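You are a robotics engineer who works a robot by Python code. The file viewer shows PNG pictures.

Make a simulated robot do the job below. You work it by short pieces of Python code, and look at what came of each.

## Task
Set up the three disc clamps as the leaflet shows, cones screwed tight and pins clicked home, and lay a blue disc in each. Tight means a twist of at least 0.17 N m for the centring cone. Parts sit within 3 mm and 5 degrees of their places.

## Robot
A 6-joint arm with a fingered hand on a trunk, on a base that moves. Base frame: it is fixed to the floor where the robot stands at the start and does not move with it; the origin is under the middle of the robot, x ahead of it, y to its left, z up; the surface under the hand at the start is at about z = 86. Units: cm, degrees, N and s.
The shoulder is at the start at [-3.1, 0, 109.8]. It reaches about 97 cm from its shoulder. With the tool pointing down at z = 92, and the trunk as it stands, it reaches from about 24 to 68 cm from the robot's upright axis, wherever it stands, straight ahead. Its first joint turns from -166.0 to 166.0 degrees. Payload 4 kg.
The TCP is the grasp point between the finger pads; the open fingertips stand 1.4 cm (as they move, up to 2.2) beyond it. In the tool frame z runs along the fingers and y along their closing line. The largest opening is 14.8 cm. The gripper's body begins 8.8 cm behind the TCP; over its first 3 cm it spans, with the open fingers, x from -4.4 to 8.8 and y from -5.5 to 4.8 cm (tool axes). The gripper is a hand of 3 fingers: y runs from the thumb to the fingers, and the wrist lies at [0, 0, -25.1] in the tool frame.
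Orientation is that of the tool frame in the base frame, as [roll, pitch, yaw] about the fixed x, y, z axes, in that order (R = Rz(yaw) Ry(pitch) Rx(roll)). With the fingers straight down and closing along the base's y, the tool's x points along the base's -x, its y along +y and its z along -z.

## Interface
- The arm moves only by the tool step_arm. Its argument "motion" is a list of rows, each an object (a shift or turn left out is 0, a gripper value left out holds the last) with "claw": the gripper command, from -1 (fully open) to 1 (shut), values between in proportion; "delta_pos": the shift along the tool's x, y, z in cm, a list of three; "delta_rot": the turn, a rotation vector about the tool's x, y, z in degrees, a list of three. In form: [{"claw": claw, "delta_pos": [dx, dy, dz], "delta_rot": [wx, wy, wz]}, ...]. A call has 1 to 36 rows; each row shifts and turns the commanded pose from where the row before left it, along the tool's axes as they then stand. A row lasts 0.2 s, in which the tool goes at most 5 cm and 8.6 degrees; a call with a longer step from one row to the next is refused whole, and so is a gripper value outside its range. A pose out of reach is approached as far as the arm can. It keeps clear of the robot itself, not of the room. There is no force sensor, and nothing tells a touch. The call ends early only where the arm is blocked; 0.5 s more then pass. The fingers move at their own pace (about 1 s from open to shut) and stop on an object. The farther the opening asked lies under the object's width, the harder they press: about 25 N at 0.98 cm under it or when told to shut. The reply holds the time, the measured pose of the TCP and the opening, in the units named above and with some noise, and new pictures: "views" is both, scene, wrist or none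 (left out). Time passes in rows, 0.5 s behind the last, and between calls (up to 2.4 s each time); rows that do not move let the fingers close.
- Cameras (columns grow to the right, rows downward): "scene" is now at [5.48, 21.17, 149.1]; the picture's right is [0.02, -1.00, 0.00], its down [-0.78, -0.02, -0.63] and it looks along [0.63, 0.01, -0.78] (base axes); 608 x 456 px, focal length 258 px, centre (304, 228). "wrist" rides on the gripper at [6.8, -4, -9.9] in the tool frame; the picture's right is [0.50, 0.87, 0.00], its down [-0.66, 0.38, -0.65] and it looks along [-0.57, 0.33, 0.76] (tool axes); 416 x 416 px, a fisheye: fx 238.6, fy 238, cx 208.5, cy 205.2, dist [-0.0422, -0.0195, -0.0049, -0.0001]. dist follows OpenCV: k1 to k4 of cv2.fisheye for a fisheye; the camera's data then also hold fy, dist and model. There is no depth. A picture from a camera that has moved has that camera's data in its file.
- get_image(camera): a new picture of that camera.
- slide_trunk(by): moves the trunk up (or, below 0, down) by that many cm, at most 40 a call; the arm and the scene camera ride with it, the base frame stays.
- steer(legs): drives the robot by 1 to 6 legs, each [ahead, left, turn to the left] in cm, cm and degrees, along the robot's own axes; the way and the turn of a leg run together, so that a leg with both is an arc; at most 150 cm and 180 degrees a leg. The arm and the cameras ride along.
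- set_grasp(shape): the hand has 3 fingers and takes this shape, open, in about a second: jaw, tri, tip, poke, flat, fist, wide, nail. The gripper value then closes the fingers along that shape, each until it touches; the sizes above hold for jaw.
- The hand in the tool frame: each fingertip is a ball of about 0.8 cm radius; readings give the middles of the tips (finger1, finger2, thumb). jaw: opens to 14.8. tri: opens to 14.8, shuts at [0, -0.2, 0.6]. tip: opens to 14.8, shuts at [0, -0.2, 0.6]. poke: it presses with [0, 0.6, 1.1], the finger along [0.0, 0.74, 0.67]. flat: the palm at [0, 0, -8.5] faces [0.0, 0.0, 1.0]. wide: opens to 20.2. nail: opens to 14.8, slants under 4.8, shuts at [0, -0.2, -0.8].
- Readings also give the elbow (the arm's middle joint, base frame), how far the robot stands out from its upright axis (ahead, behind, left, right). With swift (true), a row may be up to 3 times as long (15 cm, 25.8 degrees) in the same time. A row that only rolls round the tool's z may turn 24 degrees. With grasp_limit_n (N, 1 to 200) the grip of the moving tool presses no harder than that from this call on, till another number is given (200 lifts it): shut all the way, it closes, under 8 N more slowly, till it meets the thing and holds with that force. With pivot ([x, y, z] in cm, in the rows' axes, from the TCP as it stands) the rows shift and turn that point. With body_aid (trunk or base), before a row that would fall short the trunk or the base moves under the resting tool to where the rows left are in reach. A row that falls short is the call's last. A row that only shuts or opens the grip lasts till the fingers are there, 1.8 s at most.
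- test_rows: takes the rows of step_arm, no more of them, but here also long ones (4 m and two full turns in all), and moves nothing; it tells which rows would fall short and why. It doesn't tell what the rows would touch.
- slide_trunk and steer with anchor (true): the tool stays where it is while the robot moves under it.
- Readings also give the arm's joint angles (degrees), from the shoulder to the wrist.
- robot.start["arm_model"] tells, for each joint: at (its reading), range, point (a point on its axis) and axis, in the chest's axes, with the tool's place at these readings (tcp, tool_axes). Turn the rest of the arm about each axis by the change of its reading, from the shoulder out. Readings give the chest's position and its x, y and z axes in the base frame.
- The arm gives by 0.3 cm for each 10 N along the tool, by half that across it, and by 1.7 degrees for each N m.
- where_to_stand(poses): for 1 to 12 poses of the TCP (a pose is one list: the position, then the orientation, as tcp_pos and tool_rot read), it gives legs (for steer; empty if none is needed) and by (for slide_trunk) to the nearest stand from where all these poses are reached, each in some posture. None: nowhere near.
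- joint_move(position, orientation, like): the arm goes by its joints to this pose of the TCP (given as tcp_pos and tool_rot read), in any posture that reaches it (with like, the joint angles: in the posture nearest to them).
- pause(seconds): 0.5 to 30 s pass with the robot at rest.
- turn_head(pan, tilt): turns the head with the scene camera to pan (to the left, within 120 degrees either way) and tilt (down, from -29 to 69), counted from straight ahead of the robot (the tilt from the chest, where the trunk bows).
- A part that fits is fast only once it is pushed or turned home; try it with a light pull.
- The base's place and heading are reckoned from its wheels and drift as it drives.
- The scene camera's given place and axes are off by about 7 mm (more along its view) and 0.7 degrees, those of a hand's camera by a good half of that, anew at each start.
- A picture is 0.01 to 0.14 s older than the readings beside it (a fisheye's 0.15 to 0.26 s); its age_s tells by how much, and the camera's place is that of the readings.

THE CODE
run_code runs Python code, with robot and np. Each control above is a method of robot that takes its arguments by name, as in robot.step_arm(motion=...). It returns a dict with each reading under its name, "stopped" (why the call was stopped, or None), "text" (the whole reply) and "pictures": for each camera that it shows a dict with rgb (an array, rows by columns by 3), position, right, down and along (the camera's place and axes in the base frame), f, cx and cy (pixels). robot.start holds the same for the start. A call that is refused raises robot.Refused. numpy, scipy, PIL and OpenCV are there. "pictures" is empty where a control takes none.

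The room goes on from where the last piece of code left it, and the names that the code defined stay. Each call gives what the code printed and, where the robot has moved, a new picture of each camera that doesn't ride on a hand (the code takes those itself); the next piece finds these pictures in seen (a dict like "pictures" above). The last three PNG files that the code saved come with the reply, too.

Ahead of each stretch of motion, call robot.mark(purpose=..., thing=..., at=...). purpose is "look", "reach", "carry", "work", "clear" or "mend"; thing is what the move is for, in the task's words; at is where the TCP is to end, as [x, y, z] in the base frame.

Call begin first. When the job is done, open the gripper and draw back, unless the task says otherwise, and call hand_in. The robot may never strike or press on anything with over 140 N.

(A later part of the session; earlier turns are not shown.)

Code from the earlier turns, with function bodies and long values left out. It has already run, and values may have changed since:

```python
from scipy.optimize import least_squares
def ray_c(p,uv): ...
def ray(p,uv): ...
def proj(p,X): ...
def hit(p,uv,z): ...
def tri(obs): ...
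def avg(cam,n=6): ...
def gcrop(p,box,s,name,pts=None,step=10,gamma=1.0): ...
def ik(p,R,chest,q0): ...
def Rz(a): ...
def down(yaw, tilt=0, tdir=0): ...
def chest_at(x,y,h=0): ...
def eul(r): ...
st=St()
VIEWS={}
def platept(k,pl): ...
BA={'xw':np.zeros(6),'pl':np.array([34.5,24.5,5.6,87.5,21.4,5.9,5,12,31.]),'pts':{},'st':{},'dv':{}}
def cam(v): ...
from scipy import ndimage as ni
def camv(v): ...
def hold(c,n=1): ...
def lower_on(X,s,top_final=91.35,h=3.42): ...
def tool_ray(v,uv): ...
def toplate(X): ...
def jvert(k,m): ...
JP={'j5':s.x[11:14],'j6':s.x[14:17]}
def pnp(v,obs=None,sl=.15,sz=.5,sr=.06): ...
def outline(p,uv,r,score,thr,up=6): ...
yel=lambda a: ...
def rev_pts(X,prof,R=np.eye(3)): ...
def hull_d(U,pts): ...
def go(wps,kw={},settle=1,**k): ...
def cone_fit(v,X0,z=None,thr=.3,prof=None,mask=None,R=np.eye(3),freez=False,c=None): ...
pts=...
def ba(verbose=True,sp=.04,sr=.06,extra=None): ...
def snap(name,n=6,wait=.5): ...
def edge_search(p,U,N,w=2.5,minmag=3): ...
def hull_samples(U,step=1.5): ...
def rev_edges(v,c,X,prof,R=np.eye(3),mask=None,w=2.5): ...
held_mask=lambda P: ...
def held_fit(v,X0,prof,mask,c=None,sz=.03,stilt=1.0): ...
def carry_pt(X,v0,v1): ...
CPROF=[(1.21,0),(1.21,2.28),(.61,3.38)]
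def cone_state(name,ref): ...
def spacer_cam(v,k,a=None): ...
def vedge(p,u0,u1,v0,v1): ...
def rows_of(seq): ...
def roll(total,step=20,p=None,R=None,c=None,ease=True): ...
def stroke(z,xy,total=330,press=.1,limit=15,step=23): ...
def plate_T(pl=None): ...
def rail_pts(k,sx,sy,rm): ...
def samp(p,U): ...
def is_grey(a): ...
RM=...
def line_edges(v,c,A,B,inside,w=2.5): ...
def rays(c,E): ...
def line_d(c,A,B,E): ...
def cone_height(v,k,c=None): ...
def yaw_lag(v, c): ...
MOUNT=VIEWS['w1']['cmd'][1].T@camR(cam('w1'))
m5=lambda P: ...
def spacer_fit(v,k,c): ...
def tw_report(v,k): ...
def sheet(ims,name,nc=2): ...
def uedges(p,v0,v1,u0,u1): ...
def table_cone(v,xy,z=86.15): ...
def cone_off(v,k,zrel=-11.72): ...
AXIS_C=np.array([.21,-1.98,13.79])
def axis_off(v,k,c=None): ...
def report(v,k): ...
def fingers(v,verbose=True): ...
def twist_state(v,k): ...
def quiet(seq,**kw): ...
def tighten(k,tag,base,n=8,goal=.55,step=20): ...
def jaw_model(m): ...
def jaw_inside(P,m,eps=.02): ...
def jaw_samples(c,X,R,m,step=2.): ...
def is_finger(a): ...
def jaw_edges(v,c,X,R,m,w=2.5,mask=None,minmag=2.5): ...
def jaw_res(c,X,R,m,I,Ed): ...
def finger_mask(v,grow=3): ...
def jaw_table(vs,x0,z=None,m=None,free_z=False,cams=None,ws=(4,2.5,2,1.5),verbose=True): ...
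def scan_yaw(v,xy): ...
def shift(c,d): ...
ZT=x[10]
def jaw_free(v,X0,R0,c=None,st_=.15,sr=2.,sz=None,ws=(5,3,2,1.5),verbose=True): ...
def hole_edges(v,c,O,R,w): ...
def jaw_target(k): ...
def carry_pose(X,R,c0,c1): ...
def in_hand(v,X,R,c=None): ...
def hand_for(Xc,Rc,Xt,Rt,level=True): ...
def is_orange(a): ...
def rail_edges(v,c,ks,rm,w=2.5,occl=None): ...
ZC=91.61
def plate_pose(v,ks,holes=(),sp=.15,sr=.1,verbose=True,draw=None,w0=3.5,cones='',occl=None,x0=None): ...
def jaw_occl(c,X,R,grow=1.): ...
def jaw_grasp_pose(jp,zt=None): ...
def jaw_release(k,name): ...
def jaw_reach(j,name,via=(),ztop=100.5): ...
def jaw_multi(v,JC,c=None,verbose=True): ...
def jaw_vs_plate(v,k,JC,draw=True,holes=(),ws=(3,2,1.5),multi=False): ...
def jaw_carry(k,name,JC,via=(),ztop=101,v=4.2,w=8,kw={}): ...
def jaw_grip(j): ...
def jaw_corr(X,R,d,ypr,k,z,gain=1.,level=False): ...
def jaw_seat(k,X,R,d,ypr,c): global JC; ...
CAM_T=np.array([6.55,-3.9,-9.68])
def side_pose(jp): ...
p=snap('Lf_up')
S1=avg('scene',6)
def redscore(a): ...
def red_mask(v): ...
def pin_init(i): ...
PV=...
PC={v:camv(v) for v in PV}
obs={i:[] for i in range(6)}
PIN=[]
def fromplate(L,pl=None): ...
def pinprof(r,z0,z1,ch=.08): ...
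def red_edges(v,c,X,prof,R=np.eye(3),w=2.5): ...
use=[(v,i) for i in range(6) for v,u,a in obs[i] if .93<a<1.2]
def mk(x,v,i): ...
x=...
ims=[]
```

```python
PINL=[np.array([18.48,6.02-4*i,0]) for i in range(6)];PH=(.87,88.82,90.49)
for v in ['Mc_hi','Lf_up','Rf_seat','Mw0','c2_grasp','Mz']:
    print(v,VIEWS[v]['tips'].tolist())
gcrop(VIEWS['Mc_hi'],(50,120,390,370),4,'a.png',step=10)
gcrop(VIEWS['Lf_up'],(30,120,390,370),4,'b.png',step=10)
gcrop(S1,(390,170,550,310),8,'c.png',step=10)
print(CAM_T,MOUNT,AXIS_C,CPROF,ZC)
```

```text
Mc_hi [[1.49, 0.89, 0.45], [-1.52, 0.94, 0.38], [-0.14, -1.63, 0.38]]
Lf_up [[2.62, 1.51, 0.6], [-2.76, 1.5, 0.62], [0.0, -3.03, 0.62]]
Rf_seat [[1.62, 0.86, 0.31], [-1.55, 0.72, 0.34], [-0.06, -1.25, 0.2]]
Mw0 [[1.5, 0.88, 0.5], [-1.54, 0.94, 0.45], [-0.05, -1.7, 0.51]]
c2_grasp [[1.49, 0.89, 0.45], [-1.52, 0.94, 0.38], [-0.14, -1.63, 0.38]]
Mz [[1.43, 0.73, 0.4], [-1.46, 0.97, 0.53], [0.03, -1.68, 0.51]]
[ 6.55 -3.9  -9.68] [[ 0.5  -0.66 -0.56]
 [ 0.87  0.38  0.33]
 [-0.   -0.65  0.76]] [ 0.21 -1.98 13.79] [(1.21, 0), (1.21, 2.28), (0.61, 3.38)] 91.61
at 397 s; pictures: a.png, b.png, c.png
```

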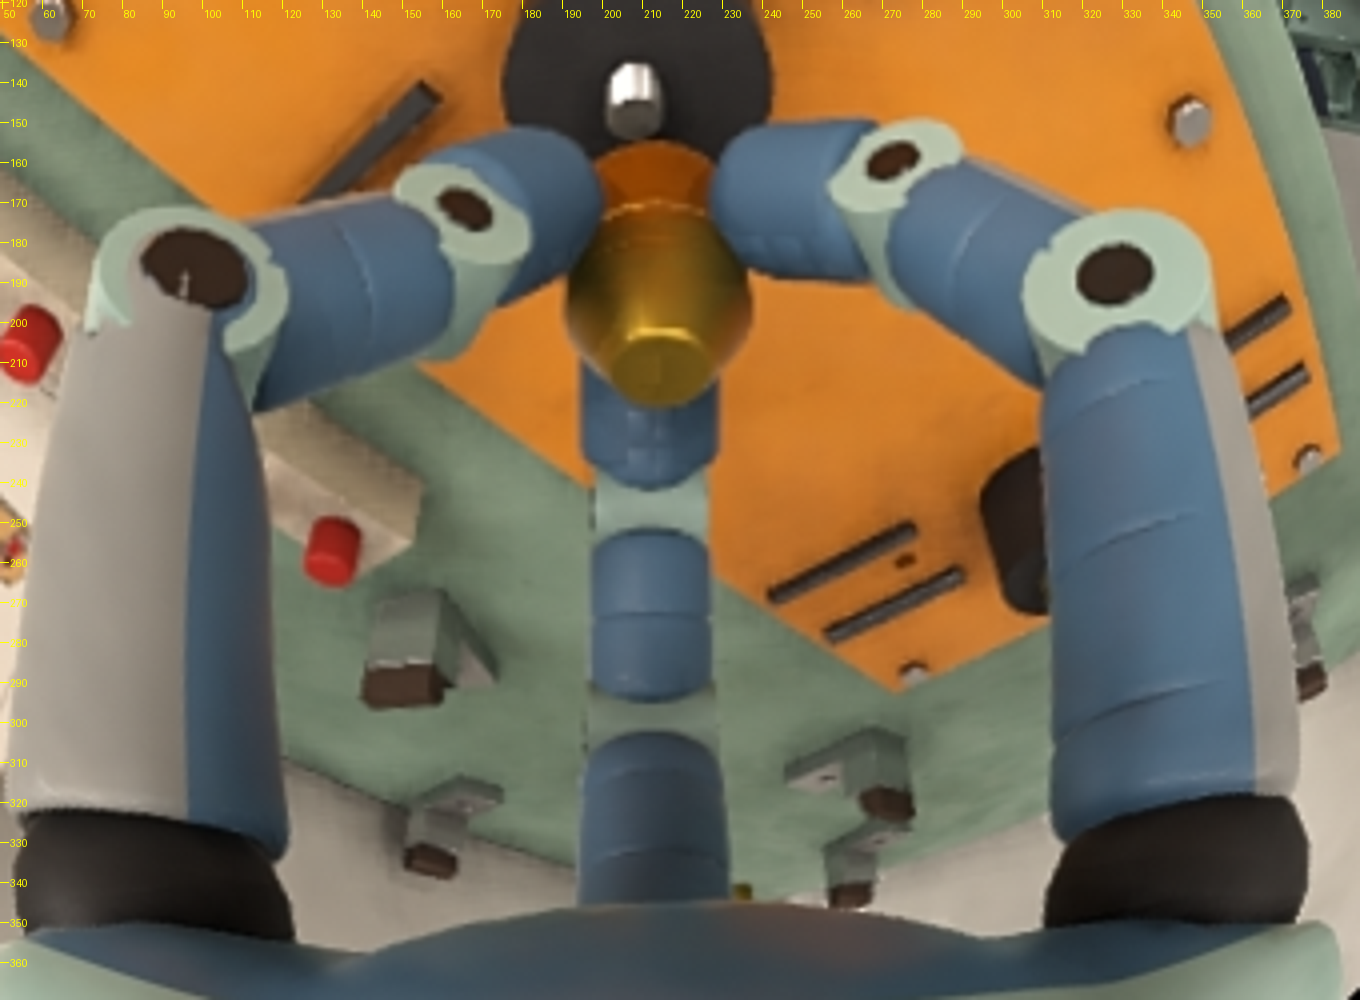

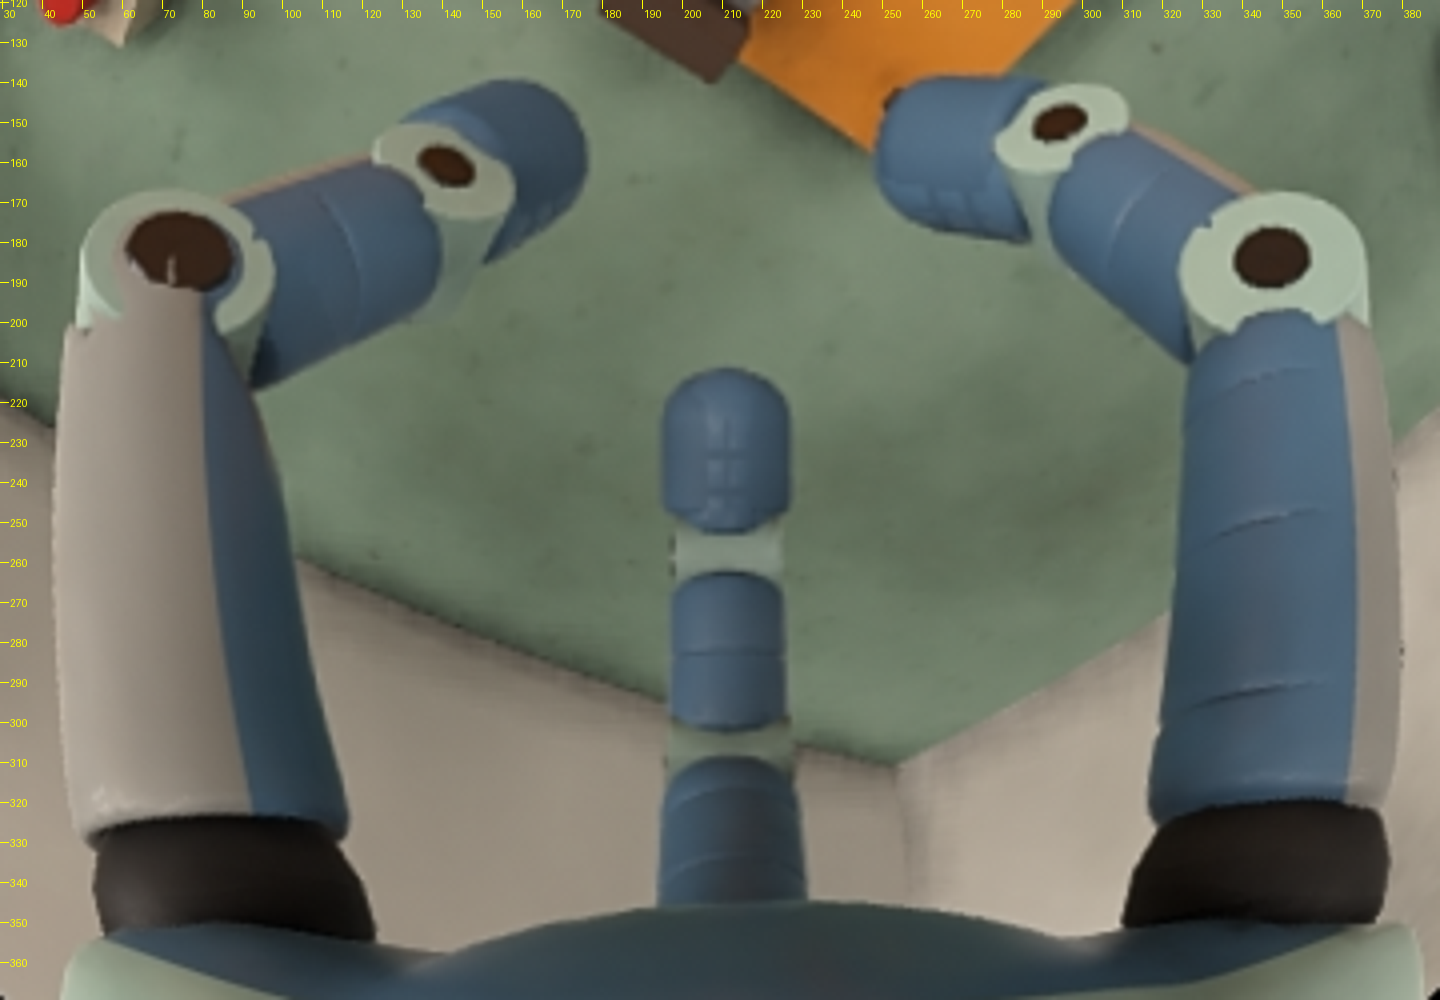

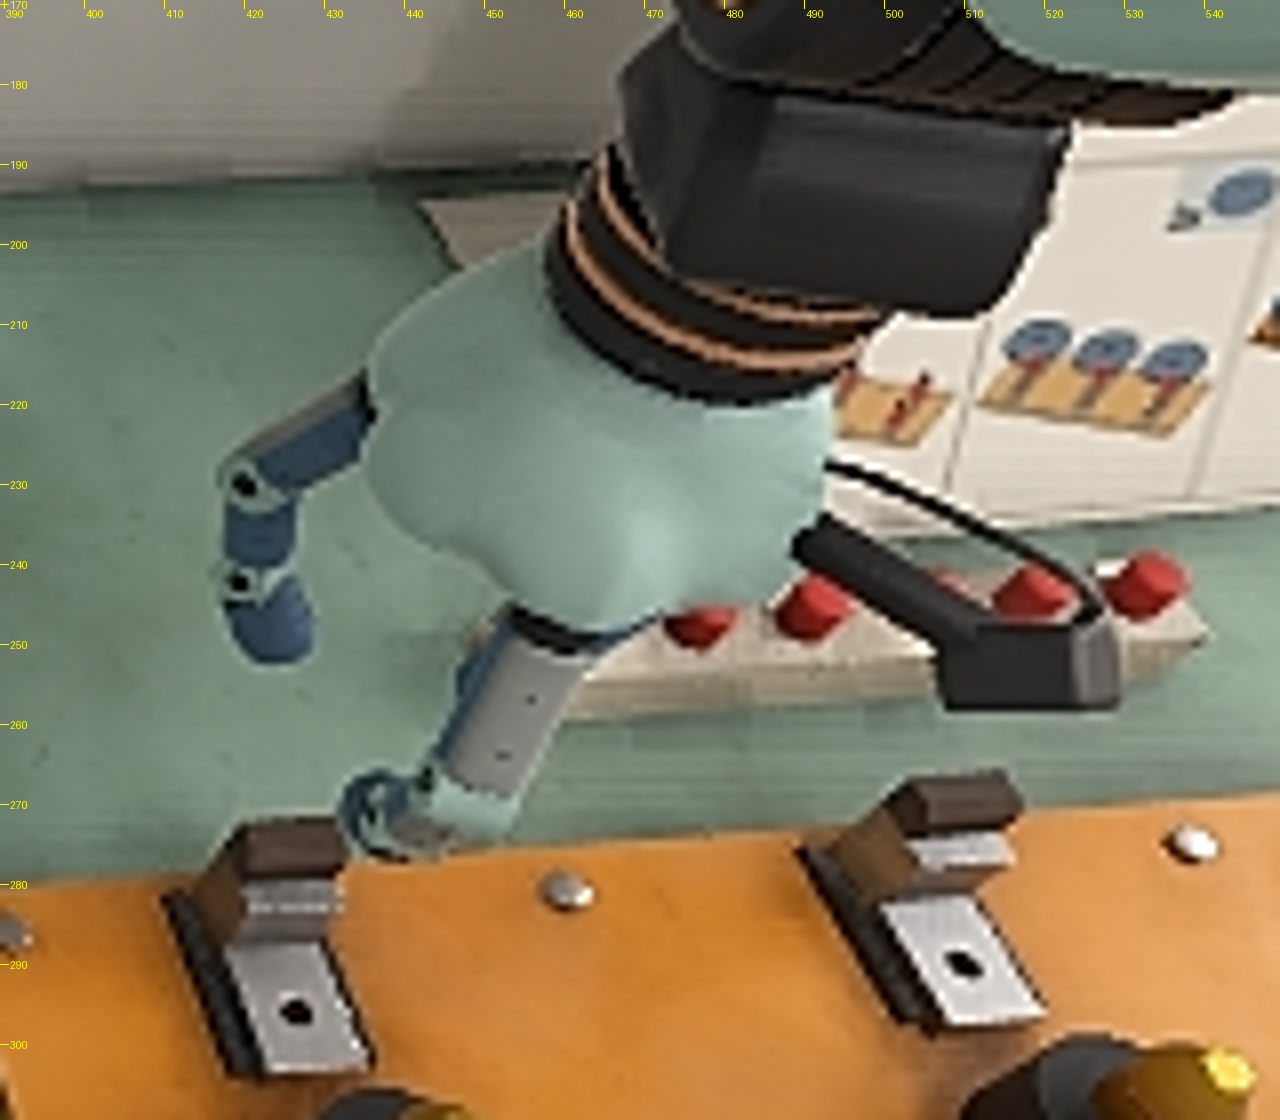

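```python
def fj(v,uv,az,off):
    p=VIEWS[v];d=MOUNT@ray_c(p,uv);o=np.array([6.68,-3.93,-9.78])
    e=np.array([np.cos(np.radians(az)),np.sin(np.radians(az)),0]);n=np.array([-e[1],e[0],0]);n*=np.sign(n@o)
    t=(off-n@o)/(n@d);X=o+t*d;return np.round([X@e,X[2]],2)
for off in (.7,.85):
  for v,P in {'Mc_hi':[(273,159.3),(328.2,187.7),(165.7,171.5),(98.5,186.5)],'Lf_up':[(294.3,149.7),(347.5,183.5),(141,160.7),(74.7,182.3)]}.items():
    print(off,v,'f1',fj(v,P[0],30,off),fj(v,P[1],30,off),'th',fj(v,P[2],-90,off),fj(v,P[3],-90,off))
for v,P in {'Mc_hi':[(246,168),(341,320)],'Lf_up':[(266,158),(345,322)]}.items(): print([fj(v,u,30,0) for u in P])
print(BA['xw'])
p=VIEWS['Lf_up'];c=cam('Lf_up');print(p['R'].T@(c['position']-p['tcp']))
```

```text
0.7 Mc_hi f1 [ 3.79 -0.5 ] [ 5.27 -3.63] th [ 2.68 -0.71] [ 5.02 -3.38]
0.7 Lf_up f1 [ 4.9  -0.48] [ 6.   -3.84] th [ 3.93 -0.72] [ 5.9  -3.68]
0.85 Mc_hi f1 [ 3.79 -0.73] [ 5.23 -3.78] th [ 2.71 -0.94] [ 4.99 -3.54]
0.85 Lf_up f1 [ 4.87 -0.71] [ 5.95 -3.98] th [ 3.93 -0.95] [ 5.85 -3.83]
[array([2.27, 0.88]), array([ 4.13, -8.03])]
[array([3.47, 0.97]), array([ 4.23, -8.14])]
[-0.26  0.24  0.21 -0.07  0.18  0.15]
[ 6.4  -3.94 -9.9 ]
at 397 s; pictures: none, as the robot has not moved
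```

```python
def finger_pts(rt,thumb=False):
    d=rt-1.7
    J=np.array([[rt,.45],[2.75+.9*d,-.85],[5.0+.62*d,-3.5-.2*d],[4.1,-8.5]]) if thumb else np.array([[rt,.45],[3.7+.85*d,-.65],[5.25+.55*d,-3.7-.15*d],[4.1,-8.5]])
    rad=[.8,.85,.95,1.];P=[];Rr=[]
    for i in range(3):
        for t in np.linspace(0,1,9): P.append(J[i]*(1-t)+J[i+1]*t);Rr.append(rad[i]*(1-t)+rad[i+1]*t)
    return np.array(P),np.array(Rr)
def hand_pts(rt):
    P=[];Rr=[]
    for az,th in((-90,1),(30,0),(150,0)):
        q,r=finger_pts(rt,th);a=np.radians(az);P.append(np.c_[q[:,0]*np.cos(a),q[:,0]*np.sin(a),q[:,1]]);Rr.append(r)
    P.append([[6.8,-4,-10.5]]);Rr.append([2.2])
    return np.vstack(P),np.concatenate(Rr)
def sd_box(P,lo,hi):
    q=np.maximum(np.array(lo)-P,P-np.array(hi));return np.linalg.norm(np.maximum(q,0),axis=-1)+np.minimum(q.max(-1),0)
def sd_cyl(P,c,r,z0,z1):
    q=np.stack([np.hypot(P[...,0]-c[0],P[...,1]-c[1])-r,np.maximum(z0-P[...,2],P[...,2]-z1)],-1);return np.linalg.norm(np.maximum(q,0),axis=-1)+np.minimum(q.max(-1),0)
def sd_clamp(P):
    # jaw frame: s,t, z above plate
    return np.stack([sd_box(P,[-1.78,-1.49,0],[4.48,1.49,1.15]),sd_box(P,[2.2,-1.49,0],[4.48,1.49,3.54]),np.minimum(sd_box(P,[3.1,-1.49,0],[4.48,1.49,4.54]),sd_box(P,[3.46,-1.49,0],[4.48,1.49,5.])),sd_cyl(P,(-5.8,0),2.5,0,3.6),np.minimum(np.minimum(sd_cyl(P,(-5.8,0),1.21,0,5.9),sd_cyl(P,(-5.8,0),.93,0,6.5)),sd_cyl(P,(-5.8,0),.63,0,7.))],-1)
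def clear(psi,tilt,tdir,C,rt,ref=[0,0,.45]):
    R=down(psi,tilt,tdir);P,Rr=hand_pts(rt);W=(P-ref)@R.T+C;return (sd_clamp(W)-Rr[:,None]).min(0)
for h in (0,.4,.8,1.2,1.6):
  for tilt in (0,6,12):
    res=[]
    for psi in range(-180,180,3):
        for td in (range(0,360,30) if tilt else [0]):
            C=[0,0,1.15+h+1.25-tilt*.02];res.append((min(clear(psi,tilt,td,C,1.5).min(),clear(psi,tilt,td,C,1.9).min()),psi,td))
    res.sort(reverse=True);print('h',h,'tilt',tilt,[(round(a,2),b,c) for a,b,c in res[:4]])
```

```text
h 0 tilt 0 [(np.float64(-0.44), -105, 0), (np.float64(-0.44), -75, 0), (np.float64(-0.45), -72, 0), (np.float64(-0.45), -108, 0)]
h 0 tilt 6 [(np.float64(-0.2), -102, 210), (np.float64(-0.2), -78, 150), (np.float64(-0.22), -102, 180), (np.float64(-0.22), -78, 180)]
h 0 tilt 12 [(np.float64(-0.01), -87, 180), (np.float64(-0.01), -93, 180), (np.float64(-0.02), -90, 180), (np.float64(-0.02), -96, 180)]
h 0.4 tilt 0 [(np.float64(-0.32), -75, 0), (np.float64(-0.32), -105, 0), (np.float64(-0.45), -72, 0), (np.float64(-0.45), -108, 0)]
h 0.4 tilt 6 [(np.float64(-0.18), -81, 150), (np.float64(-0.18), -99, 210), (np.float64(-0.18), -102, 240), (np.float64(-0.18), -78, 120)]
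h 0.4 tilt 12 [(np.float64(0.16), -90, 180), (np.float64(0.14), -93, 180), (np.float64(0.14), -87, 180), (np.float64(0.08), -87, 150)]
h 0.8 tilt 0 [(np.float64(-0.3), -78, 0), (np.float64(-0.3), -102, 0), (np.float64(-0.31), -75, 0), (np.float64(-0.31), -105, 0)]
h 0.8 tilt 6 [(np.float64(-0.07), -81, 150), (np.float64(-0.07), -99, 210), (np.float64(-0.09), -96, 180), (np.float64(-0.09), -84, 180)]
h 0.8 tilt 12 [(np.float64(0.27), -90, 180), (np.float64(0.21), -90, 210), (np.float64(0.21), -90, 150), (np.float64(0.19), -93, 210)]
h 1.2 tilt 0 [(np.float64(-0.1), 48, 0), (np.float64(-0.1), 132, 0), (np.float64(-0.11), -78, 0), (np.float64(-0.11), -102, 0)]
h 1.2 tilt 6 [(np.float64(0.08), -84, 180), (np.float64(0.08), -96, 180), (np.float64(0.08), -96, 210), (np.float64(0.08), -84, 150)]
h 1.2 tilt 12 [(np.float64(0.29), -90, 150), (np.float64(0.29), -90, 210), (np.float64(0.28), -90, 180), (np.float64(0.19), -93, 210)]
h 1.6 tilt 0 [(np.float64(0.11), -78, 0), (np.float64(0.11), -102, 0), (np.float64(0.1), -75, 0), (np.float64(0.1), -105, 0)]
h 1.6 tilt 6 [(np.float64(0.26), -87, 180), (np.float64(0.26), -93, 180), (np.float64(0.24), -90, 180), (np.float64(0.22), -84, 210)]
h 1.6 tilt 12 [(np.float64(0.35), -90, 180), (np.float64(0.34), -90, 210), (np.float64(0.34), -90, 150), (np.float64(0.27), -87, 210)]
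at 397 s; pictures: none, as the robot has not moved
```

```python
def pin_R(k,tilt=13):
    a=jaw_target(k)[1];return down(a-90,tilt,a+180)
def tryik(p,R,ch,q7s=(-150,0,150)):
    out=[]
    for q7 in q7s:
        az=np.degrees(np.arctan2(p[1]-ch[0][1],p[0]-ch[0][0]))
        q,e=ik(np.array(p,float),R,ch,np.array([-az,20,0,100,0,50,q7],float))
        if e<.1: out.append(np.round(q).astype(int).tolist())
    return out[:1] if out and all(abs(o[6]-out[0][6])<5 for o in out) else out
for b in [(-2,33),(-2,35)]:
    ch=chest_at(*b);print(b)
    for k in ['Ln','Mn','Rn','Lf','Mf','Rf']:
        X=jaw_target(k)[0];print(k,tryik(X+[0,0,2.7],pin_R(k),ch),tryik(X+[0,0,11],pin_R(k),ch))
    print('jawLn',tryik([23.6,45.8,91.3],down(-174.5),ch),'j1',tryik(*jaw_grasp_pose(JP['j1']),ch))
    print('pin5',tryik(fromplate(PINL[5])+[0,0,90.3],down(-84.5,13,185.5),ch))
print(robot.start['arm_model'])
gcrop(S1,(430,110,608,270),7,'c.png',step=10)
gcrop(VIEWS['j5_pre0'],(0,180,160,380),6,'b.png',step=10)
gcrop(VIEWS['j6_pre'],(0,0,416,416),3,'a.png',step=20)
```

```text
(-2, 33)
Ln [[-26, 5, 0, 145, -39, 13, -123]] [[-27, -8, 0, 140, -18, 29, -144]]
Mn [[18, 5, 0, 144, 35, 13, 123]] [[19, -8, 0, 139, 16, 29, 143]]
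Rn [[46, 20, 0, 120, -145, -30, -80], [46, 20, 0, 120, 35, 30, 100], [46, 20, 0, 120, 35, 30, 100]] [[47, 11, 0, 117, 26, 41, 110]]
Lf [[-17, 27, 0, 102, 0, 55, 12]] [[-17, 20, 0, 99, 0, 66, 12]]
Mf [[7, 27, 0, 101, -2, 55, -12]] [[8, 20, 0, 98, -2, 66, -12]]
Rf [[28, 39, 0, 81, -3, 64, -32]] [[29, 32, 0, 77, -3, 73, -33]]
jawLn [[-26, 5, 0, 140, -8, 27, 117]] j1 [[-55, 30, 0, 105, -11, 41, -106]]
pin5 [[17, 52, 0, 53, -2, 78, -22]]
(-2, 35)
Ln [[-22, 4, 0, 146, -36, 12, -129]] [[-23, -10, 0, 141, -16, 29, -150]]
Mn [[22, 6, 0, 142, 38, 15, 117]] [[23, -7, 0, 138, 19, 30, 137]]
Rn [[47, 22, 0, 117, -146, -31, -81], [47, 22, 0, 117, 34, 31, 99], [47, 22, 0, 117, 34, 31, 99]] [[49, 13, 0, 114, 26, 42, 108]]
Lf [[-15, 26, 0, 103, 0, 55, 9]] [[-15, 19, 0, 100, 0, 65, 10]]
Mf [[10, 28, 0, 101, -2, 56, -14]] [[10, 20, 0, 97, -2, 66, -14]]
Rf [[30, 40, 0, 78, -3, 65, -34]] [[30, 34, 0, 74, -3, 74, -35]]
jawLn [[-22, 4, 0, 141, -7, 26, 113]] j1 [[-54, 28, 0, 109, -11, 39, -107]]
pin5 [[18, 53, 0, 51, -3, 80, -23]]
{'at': [-13.9, 2.87, 0.0, 96.52, -2.24, 71.99, -75.56], 'range': [[-164.0, 164.0], [-84.0, 118.0], [0.0, 0.0], [2.0, 147.0], [-164.0, 164.0], [-115.0, 115.0], [-172.0, 172.0]], 'point': [[3.0, 0.0, -16.75], [3.0, 0.0, 0.0], [3.55, 0.14, 11.22], [8.51, 1.36, 37.2], [19.7, 4.13, 39.15], [42.21, 9.7, 35.31], [43.29, 9.7, 28.4]], 'axis': [[0.0, 0.0, -1.0], [-0.2402, 0.9707, 0.0], [0.0, 0.0, 0.0], [-0.2402, 0.9707, 0.0], [0.9577, 0.237, -0.1632], [-0.2462, 0.9685, -0.0385], [0.1545, 0.0, -0.988]], 'slides': [False, False, False, False, False, False, False], 'tcp': [46.08, 9.7, 10.55], 'tool_axes': [[-0.988, 0.0001, -0.1545], [0.0001, 1.0, 0.0], [0.1545, 0.0, -0.988]]}
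at 397 s; pictures: c.png, b.png, a.png
```

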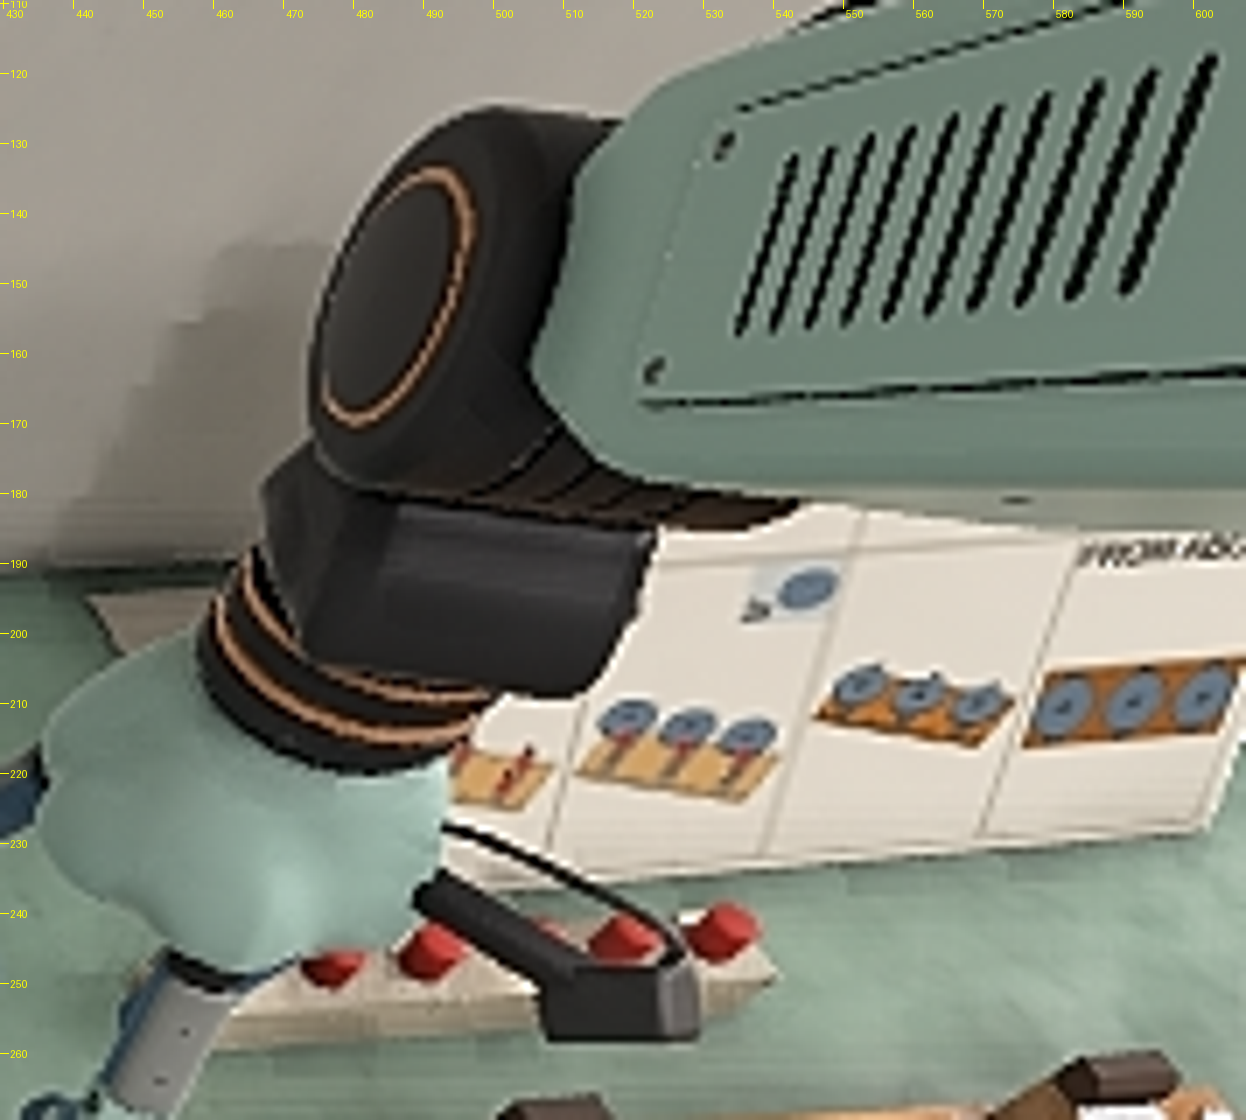

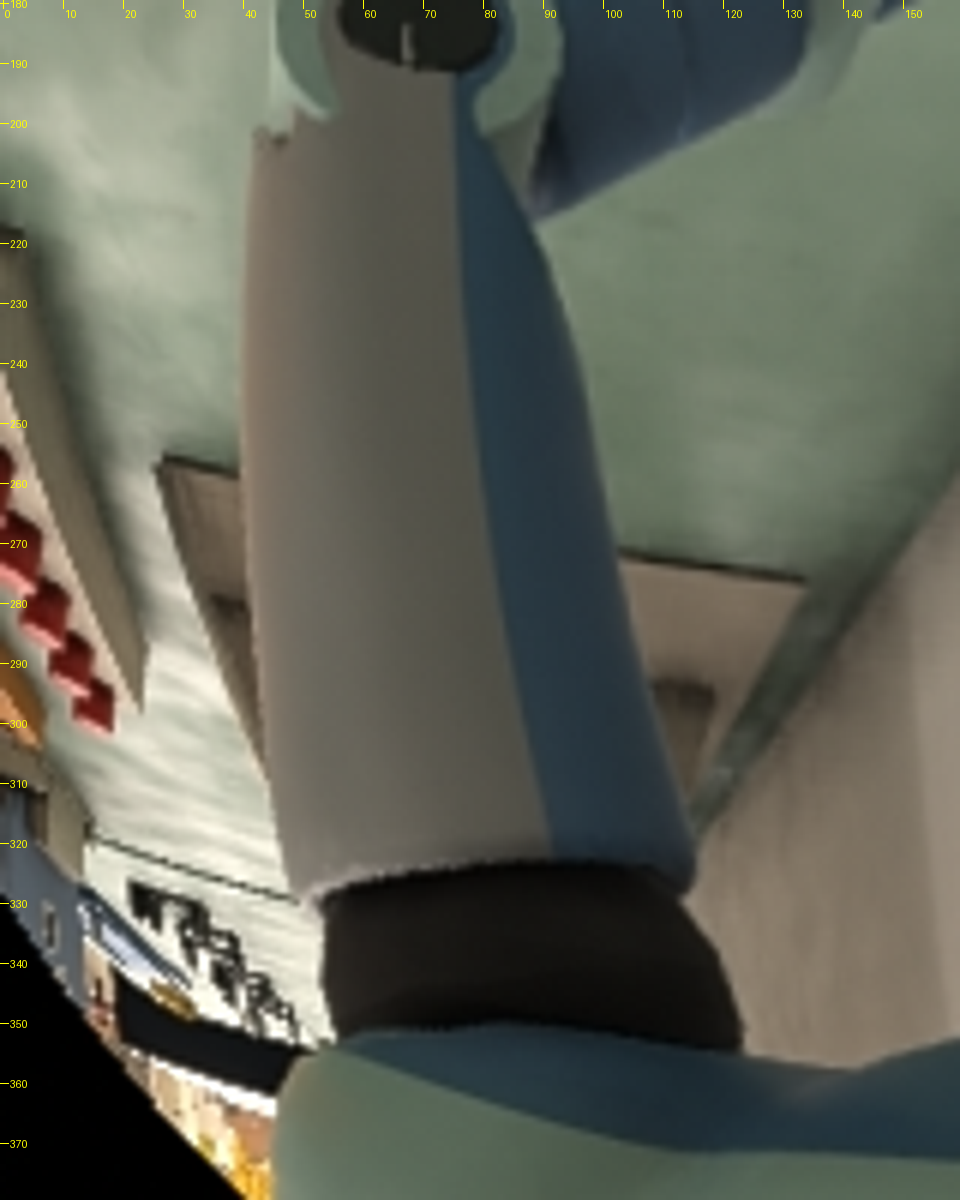

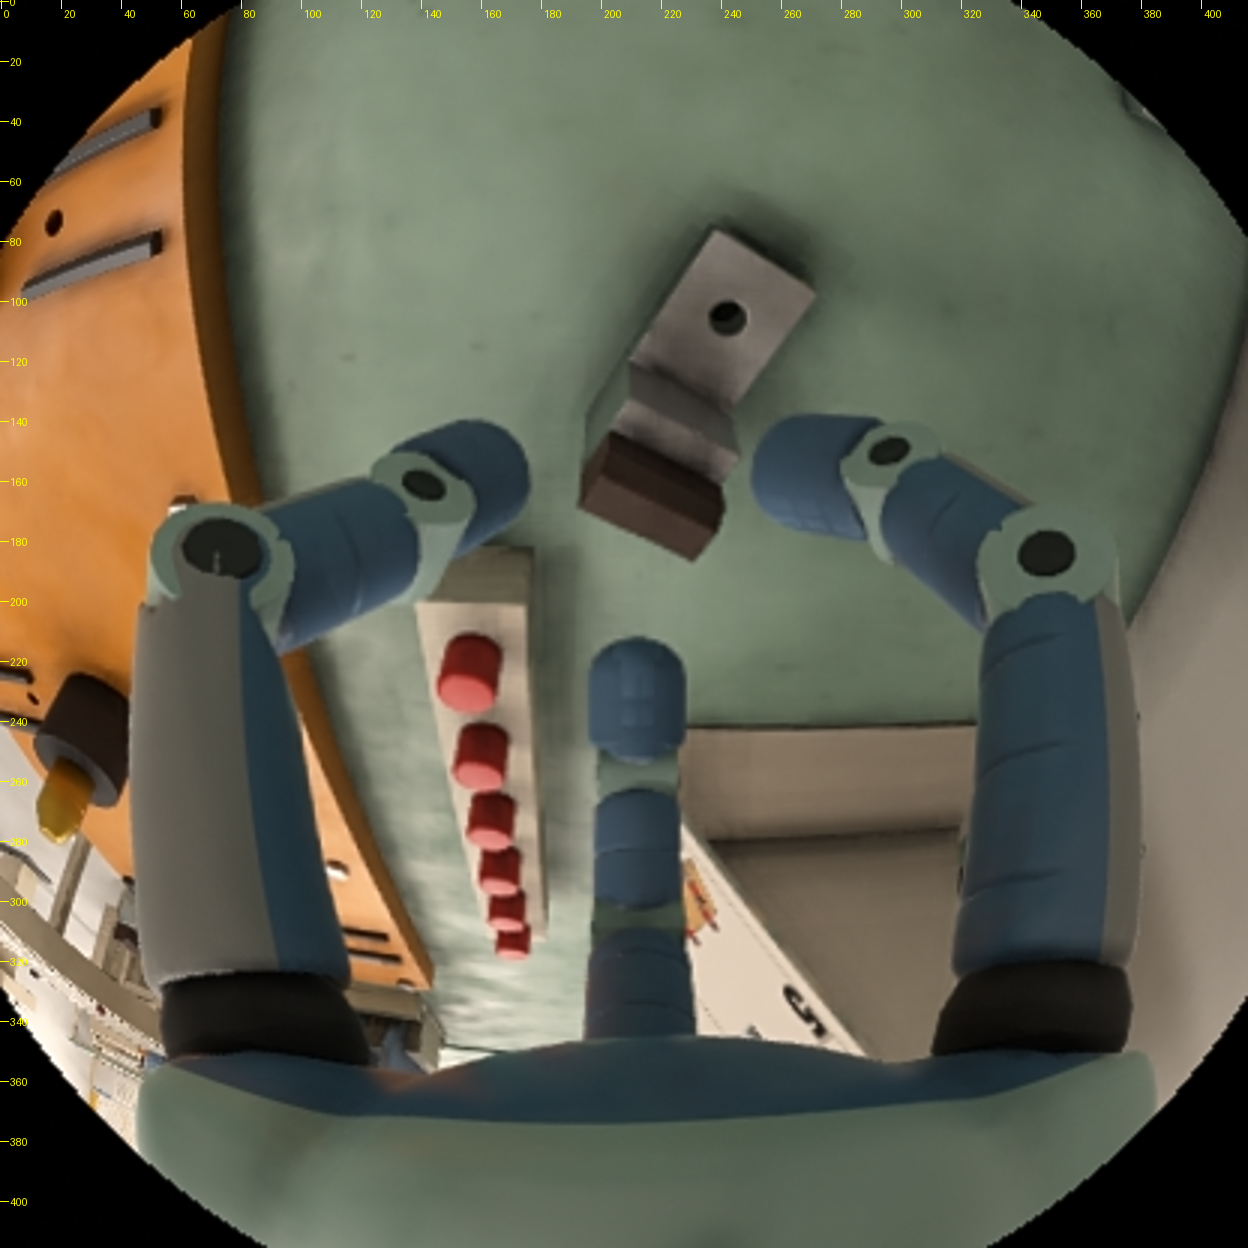

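```python
def hit_ly(c,uv,ly):
    d=ray(c,uv);n=Rz(BA['pl'][2])[:,1];t=(ly-toplate(c['position'])[1])/(n@d);return toplate(c['position']+t*d)
c=camv('j6_pre');print([hit_ly(c,u,-1) for u in[(228,275),(258,313),(288,352)]],toplate(hit(c,(229,242),ZT)))
c=camv('Lf_up');print(toplate(hit(c,(24,119),ZT+.2)),hit_ly(c,(0,155),-1))
for b in [(-6,33),(-8,33)]:
    ch=chest_at(*b);print(b)
    for k in ['Ln','Mn','Rn','Lf','Mf','Rf']:
        X=jaw_target(k)[0];print(k,tryik(X+[0,0,2.7],pin_R(k),ch),tryik(X+[0,0,11],pin_R(k),ch))
    print('jawLn',tryik([23.6,45.8,91.3],down(-174.5),ch),'j1',tryik(*jaw_grasp_pose(JP['j1']),ch))
    for i in (0,3,5): print('pin',i,tryik(fromplate(PINL[i])+[0,0,90.3],down(-84.5,13,185.5),ch),tryik(fromplate(PINL[i])+[0,0,98],down(-84.5,13,185.5),ch))
```

```text
[array([25.69, -1.  , 90.15]), array([28.48, -1.  , 94.87]), array([31.06, -1.  , 99.59])] [25.94 -0.13 86.12]
[23.06 -0.1  86.32] [27.23 -1.   90.86]
(-6, 33)
Ln [[-23, 8, 0, 138, -30, 15, -135]] [[-24, -4, 0, 134, -15, 30, -150]]
Mn [[16, 9, 0, 137, 27, 15, 134]] [[16, -3, 0, 133, 14, 30, 147]]
Rn [[42, 23, 0, 114, -149, -31, -73], [42, 23, 0, 114, 31, 31, 107], [42, 23, 0, 114, 31, 31, 107]] [[43, 14, 0, 111, 24, 42, 115]]
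Lf [[-16, 32, 0, 93, 0, 59, 10]] [[-16, 25, 0, 90, 0, 70, 11]]
Mf [[7, 32, 0, 92, -2, 60, -11]] [[7, 25, 0, 89, -2, 70, -12]]
Rf [[26, 44, 0, 70, -3, 69, -31]] [[27, 38, 0, 66, -3, 79, -32]]
jawLn [[-23, 9, 0, 134, -7, 30, 113]] j1 [[-51, 32, 0, 100, -10, 43, -111]]
pin 0 [[-1, 50, 0, 56, -1, 78, -4]] [[-1, 46, 0, 52, -1, 86, -5]]
pin 3 [[10, 55, 0, 47, -2, 82, -15]] [[10, 51, 0, 41, -2, 91, -15]]
pin 5 [[16, 64, 0, 29, -2, 91, -21]] [[16, 66, 0, 12, -2, 106, -22]]
(-8, 33)
Ln [[-22, 10, 0, 135, -26, 16, -140]] [[-22, -1, 0, 131, -14, 30, -152]]
Mn [[15, 11, 0, 133, 24, 17, 138]] [[15, 0, 0, 130, 13, 31, 149]]
Rn [[40, 24, 0, 111, -151, -32, -69], [40, 24, 0, 111, 29, 32, 111], [40, 24, 0, 111, 29, 32, 111]] [[41, 16, 0, 108, 23, 43, 118]]
Lf [[-15, 34, 0, 88, 0, 62, 10]] [[-15, 27, 0, 85, 0, 72, 10]]
Mf [[7, 34, 0, 87, -2, 62, -11]] [[7, 28, 0, 84, -2, 72, -12]]
Rf [[26, 47, 0, 64, -3, 73, -30]] [[26, 42, 0, 59, -3, 82, -31]]
jawLn [[-21, 11, 0, 130, -6, 31, 111]] j1 [[-50, 33, 0, 97, -10, 45, -113]]
pin 0 [[-1, 55, 0, 47, -1, 82, -5]] [[-1, 51, 0, 42, -1, 92, -5]]
pin 3 [[9, 61, 0, 34, -2, 89, -15]] [[9, 60, 0, 24, -2, 100, -15]]
pin 5 [] []
at 397 s; pictures: none, as the robot has not moved
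```

```python
sheet([gcrop(VIEWS[v],(0,0,416,416),2,None,step=40,gamma=.9) for v in ['Rn_rel','Mn_rel','j3_pre','Rw0']],'a.png',2)
print({v:np.round(VIEWS[v]['along'],2).tolist() for v in VIEWS if VIEWS[v]['along'][0]<-.4})
```

```text
{'My3': [-0.45, -0.47, -0.76], 'My4': [-0.51, -0.41, -0.76], 'My5': [-0.55, -0.35, -0.76], 'Mz': [-0.55, -0.35, -0.76], 'Mz0': [-0.58, -0.3, -0.76], 'Mz1': [-0.61, -0.25, -0.76], 'Mrel': [-0.61, -0.24, -0.76], 'Rw0': [-0.42, -0.5, -0.76], 'Rz0': [-0.52, -0.4, -0.76], 'Rz1': [-0.59, -0.29, -0.76], 'Rz2': [-0.61, -0.24, -0.76], 'Rz3': [-0.63, -0.19, -0.76], 'Rz4': [-0.64, -0.14, -0.76], 'Rrel': [-0.64, -0.14, -0.76], 'j3_pre': [-0.47, -0.46, -0.76], 'j3_grasp': [-0.48, -0.45, -0.76], 'j3_lift': [-0.48, -0.45, -0.76], 'j3_grasp2': [-0.48, -0.45, -0.75], 'j3_lift2': [-0.48, -0.45, -0.76], 'Rn_hov': [-0.53, -0.38, -0.76], 'Rn_lo': [-0.52, -0.39, -0.76], 'Rn_seat': [-0.52, -0.39, -0.76], 'Rn_rel': [-0.52, -0.39, -0.76], 'Mn_hov': [-0.53, -0.38, -0.76], 'Mn_lo': [-0.53, -0.41, -0.74], 'Mn_seat': [-0.53, -0.42, -0.74], 'Mn_rel': [-0.53, -0.42, -0.74]}
at 397 s; pictures: a.png
```

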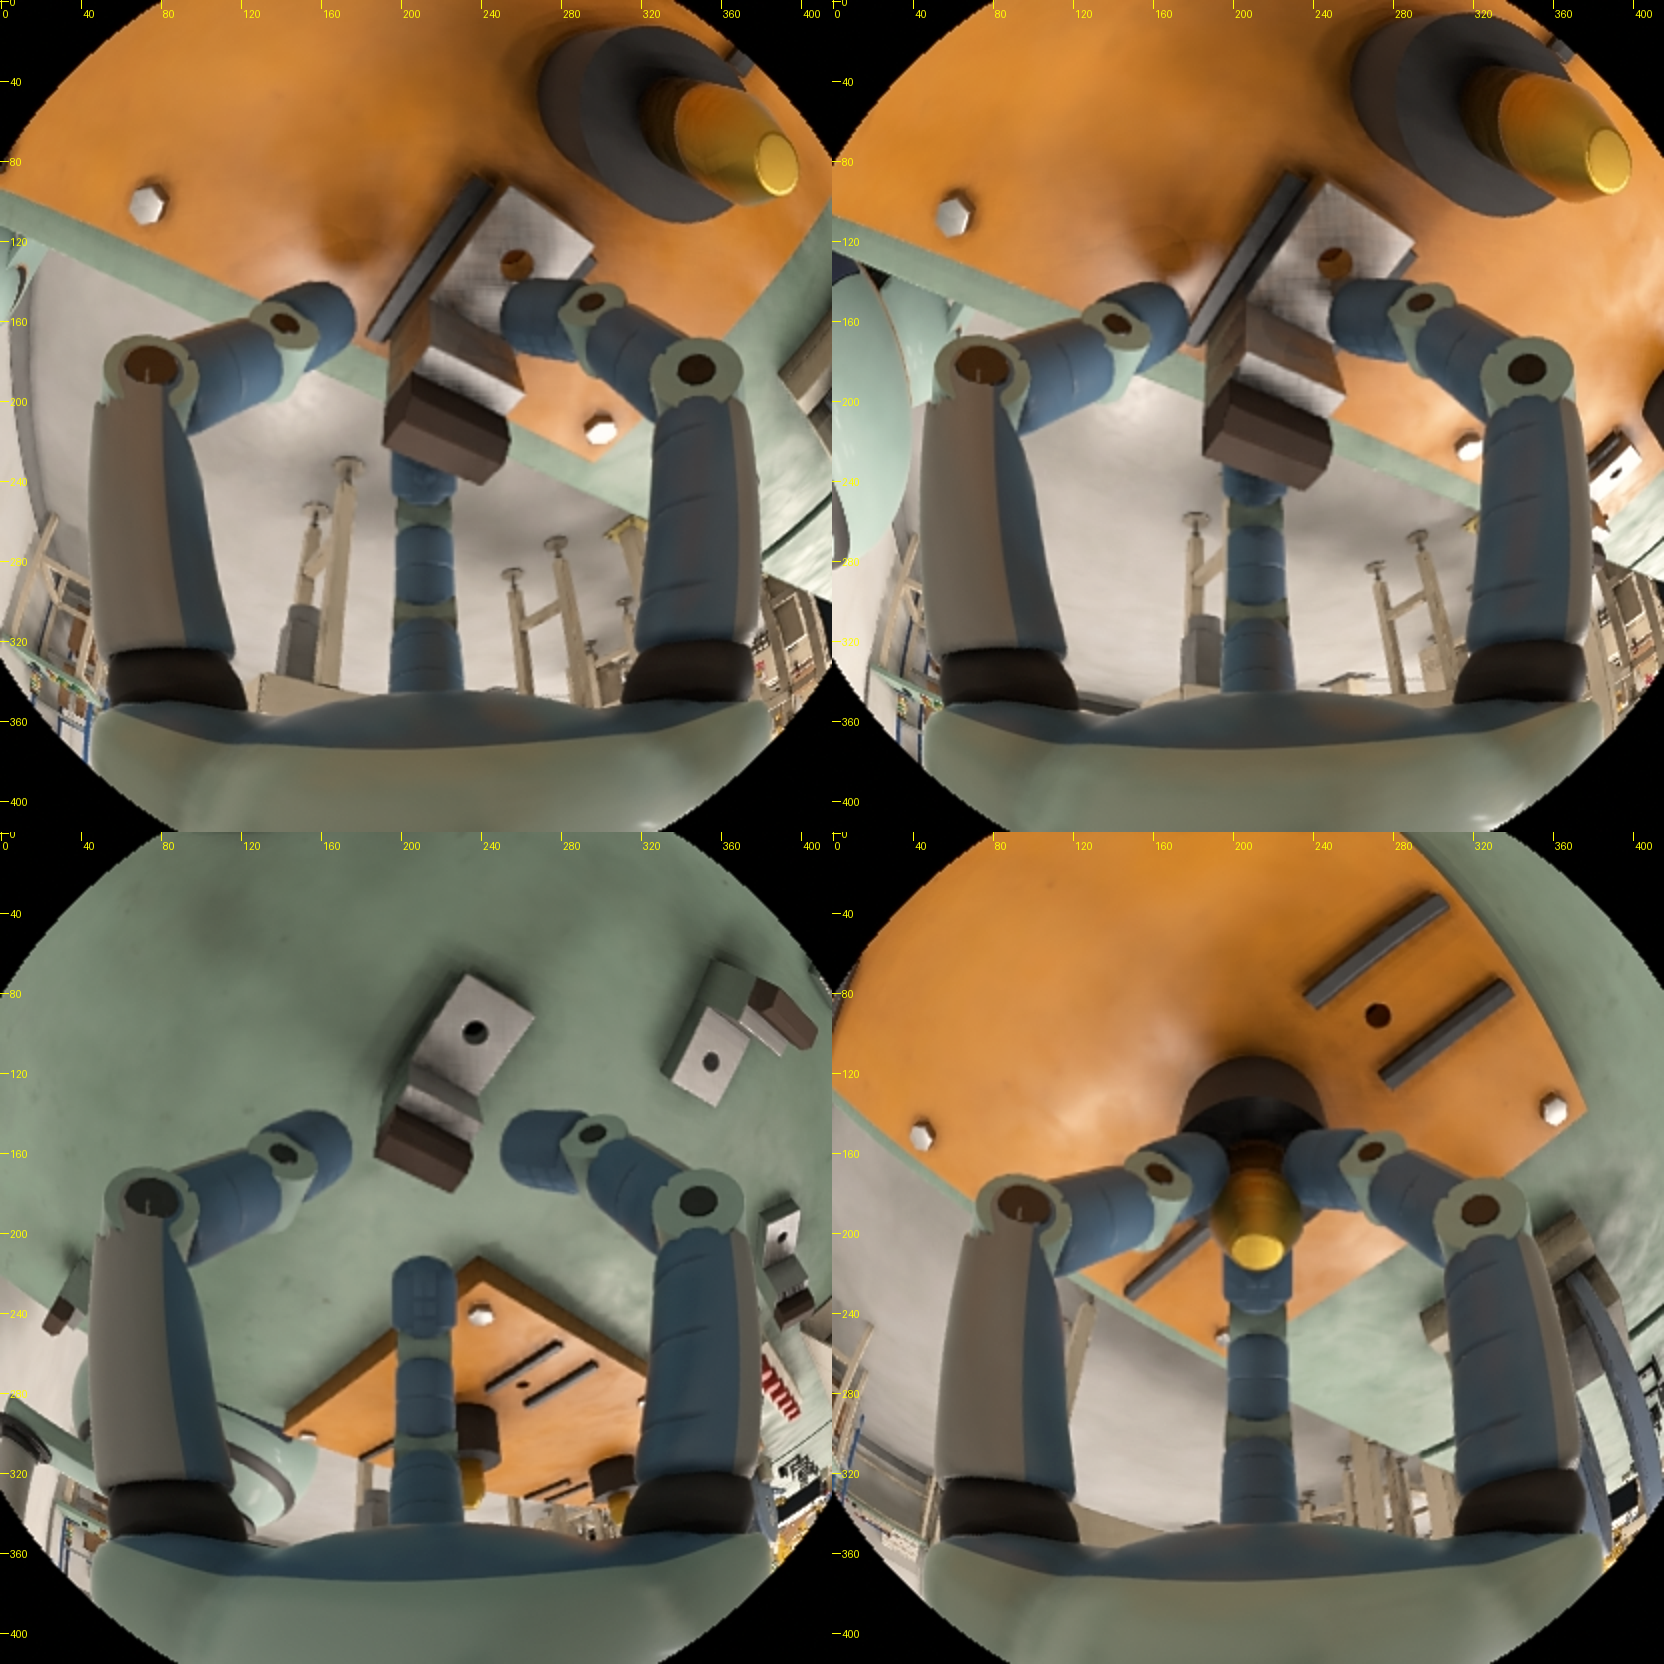

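```python
for v,P in {'Rn_rel':[(174,232),(158,254),(278,271),(256,286)],'Mn_rel':[(182,259),(292,268),(272,284)]}.items():
    print(v,[hit(camv(v),u,0) for u in P])
print(hit(camv('Rn_rel'),(131,338),80),hit(camv('Rn_rel'),(131,338),86))
c=camv('Rn_rel');print([hit(c,u,0) for u in [(22,150),(20,220),(30,265),(60,290)]])
print(robot.start['text'])
```

```text
Rn_rel [array([-66.87, -39.86,   0.  ]), array([-93.98, -42.67,   0.  ]), array([ -58.65, -130.69,    0.  ]), array([ -85.6 , -132.62,    0.  ])]
Mn_rel [array([-94.1 , -42.88,   0.  ]), array([ -59.  , -130.21,    0.  ]), array([ -87.32, -135.28,   -0.  ])]
[-43.53 -16.56  80.  ] [-21.8   -9.32  86.  ]
[array([-68.41,  74.08,   0.  ]), array([-141.14,   70.3 ,    0.  ]), array([-217.98,   58.45,    0.  ]), array([-242.66,   15.9 ,    0.  ])]
clock: 0.0
tcp_pos: [41.1, 9.7, 113.67]
tool_rot: [-180.0, 0.0, -180.0]
opening: 14.8
shape: jaw
fingertips: [[7.01, 4.08, 0.55], [-7.12, 4.16, 0.6], [-0.03, -8.19, 0.6]]
joint angles: [-13.9, 2.9, 0.0, 96.5, -2.2, 72.0, -75.6]
elbow: [8.24, 1.63, 145.6]
trunk travel left (down, up): [-25.0, 6.7]
robot x, y, heading: [-0.33, 0.23, 0.2]
stands out: [49.4, 29.3, 33.3, 26.0]
chest position: [-6.03, 0.09, 110.38]
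chest axes: [[0.988, 0.0, -0.1541], [0.0, 1.0, 0.0], [0.1541, 0.0, 0.988]]
head pan, tilt: [1.2, 51.1]
at 397 s; pictures: none, as the robot has not moved
```

```python
PL_OLD=BA['pl'].copy()
robot.mark(purpose='reach',thing='jaw 6',at=list(jaw_grasp_pose(JP['j1'])[0]))
r=robot.steer(legs=[[-10.7,-21.9,0]]);print(r['text'])
st.r=r;st.p=np.array(r['tcp_pos'],float)+[0,0,.2];st.R=eul(r['tool_rot'])
p=snap('s2',wait=0);S2=avg('scene',6)
c=cam('s2');pts=np.vstack([proj(c,rail_pts(k,s_,RM)) for k in ['Mn','Mf','Lf','Ln'] for s_ in (1,-1)]+[proj(c,platept(k,BA['pl']))[None] for k in ['Ln','cornerLf','cornerLn']])
gcrop(p,(0,0,416,416),3,'b.png',gamma=.8,step=20,pts=pts)
```

```text
clock: 399.9
tcp_pos: [31.02, 26.24, 101.78]
tool_rot: [-180.0, -0.1, -168.0]
opening: 4.55
shape: jaw
fingertips: [[2.62, 1.51, 0.6], [-2.76, 1.5, 0.62], [0.0, -3.03, 0.62]]
joint angles: [10.4, 2.3, 0.0, 118.5, 2.0, 50.6, -113.5]
elbow: [2.5, 31.92, 145.82]
trunk travel left (down, up): [-25.0, 6.7]
robot x, y, heading: [-5.26, 32.61, 0.2]
stands out: [42.0, 29.3, 33.2, 26.0]
chest position: [-11.26, 32.63, 110.18]
chest axes: [[0.9881, 0.0006, -0.154], [-0.0006, 1.0, 0.0003], [0.154, -0.0002, 0.9881]]
head pan, tilt: [1.2, 51.1]
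Traceback (most recent call last):
  File "code118", line 6, in <module>
    c=cam('s2');pts=np.vstack([proj(c,rail_pts(k,s_,RM)) for k in ['Mn','Mf','Lf','Ln'] for s_ in (1,-1)]+[proj(c,platept(k,BA['pl']))[None] for k in ['Ln','cornerLf','cornerLn']])
                                      ~~~~~~~~^^^^^^^^^
TypeError: rail_pts() missing 1 required positional argument: 'rm'
at 400 s; pictures: scene
```

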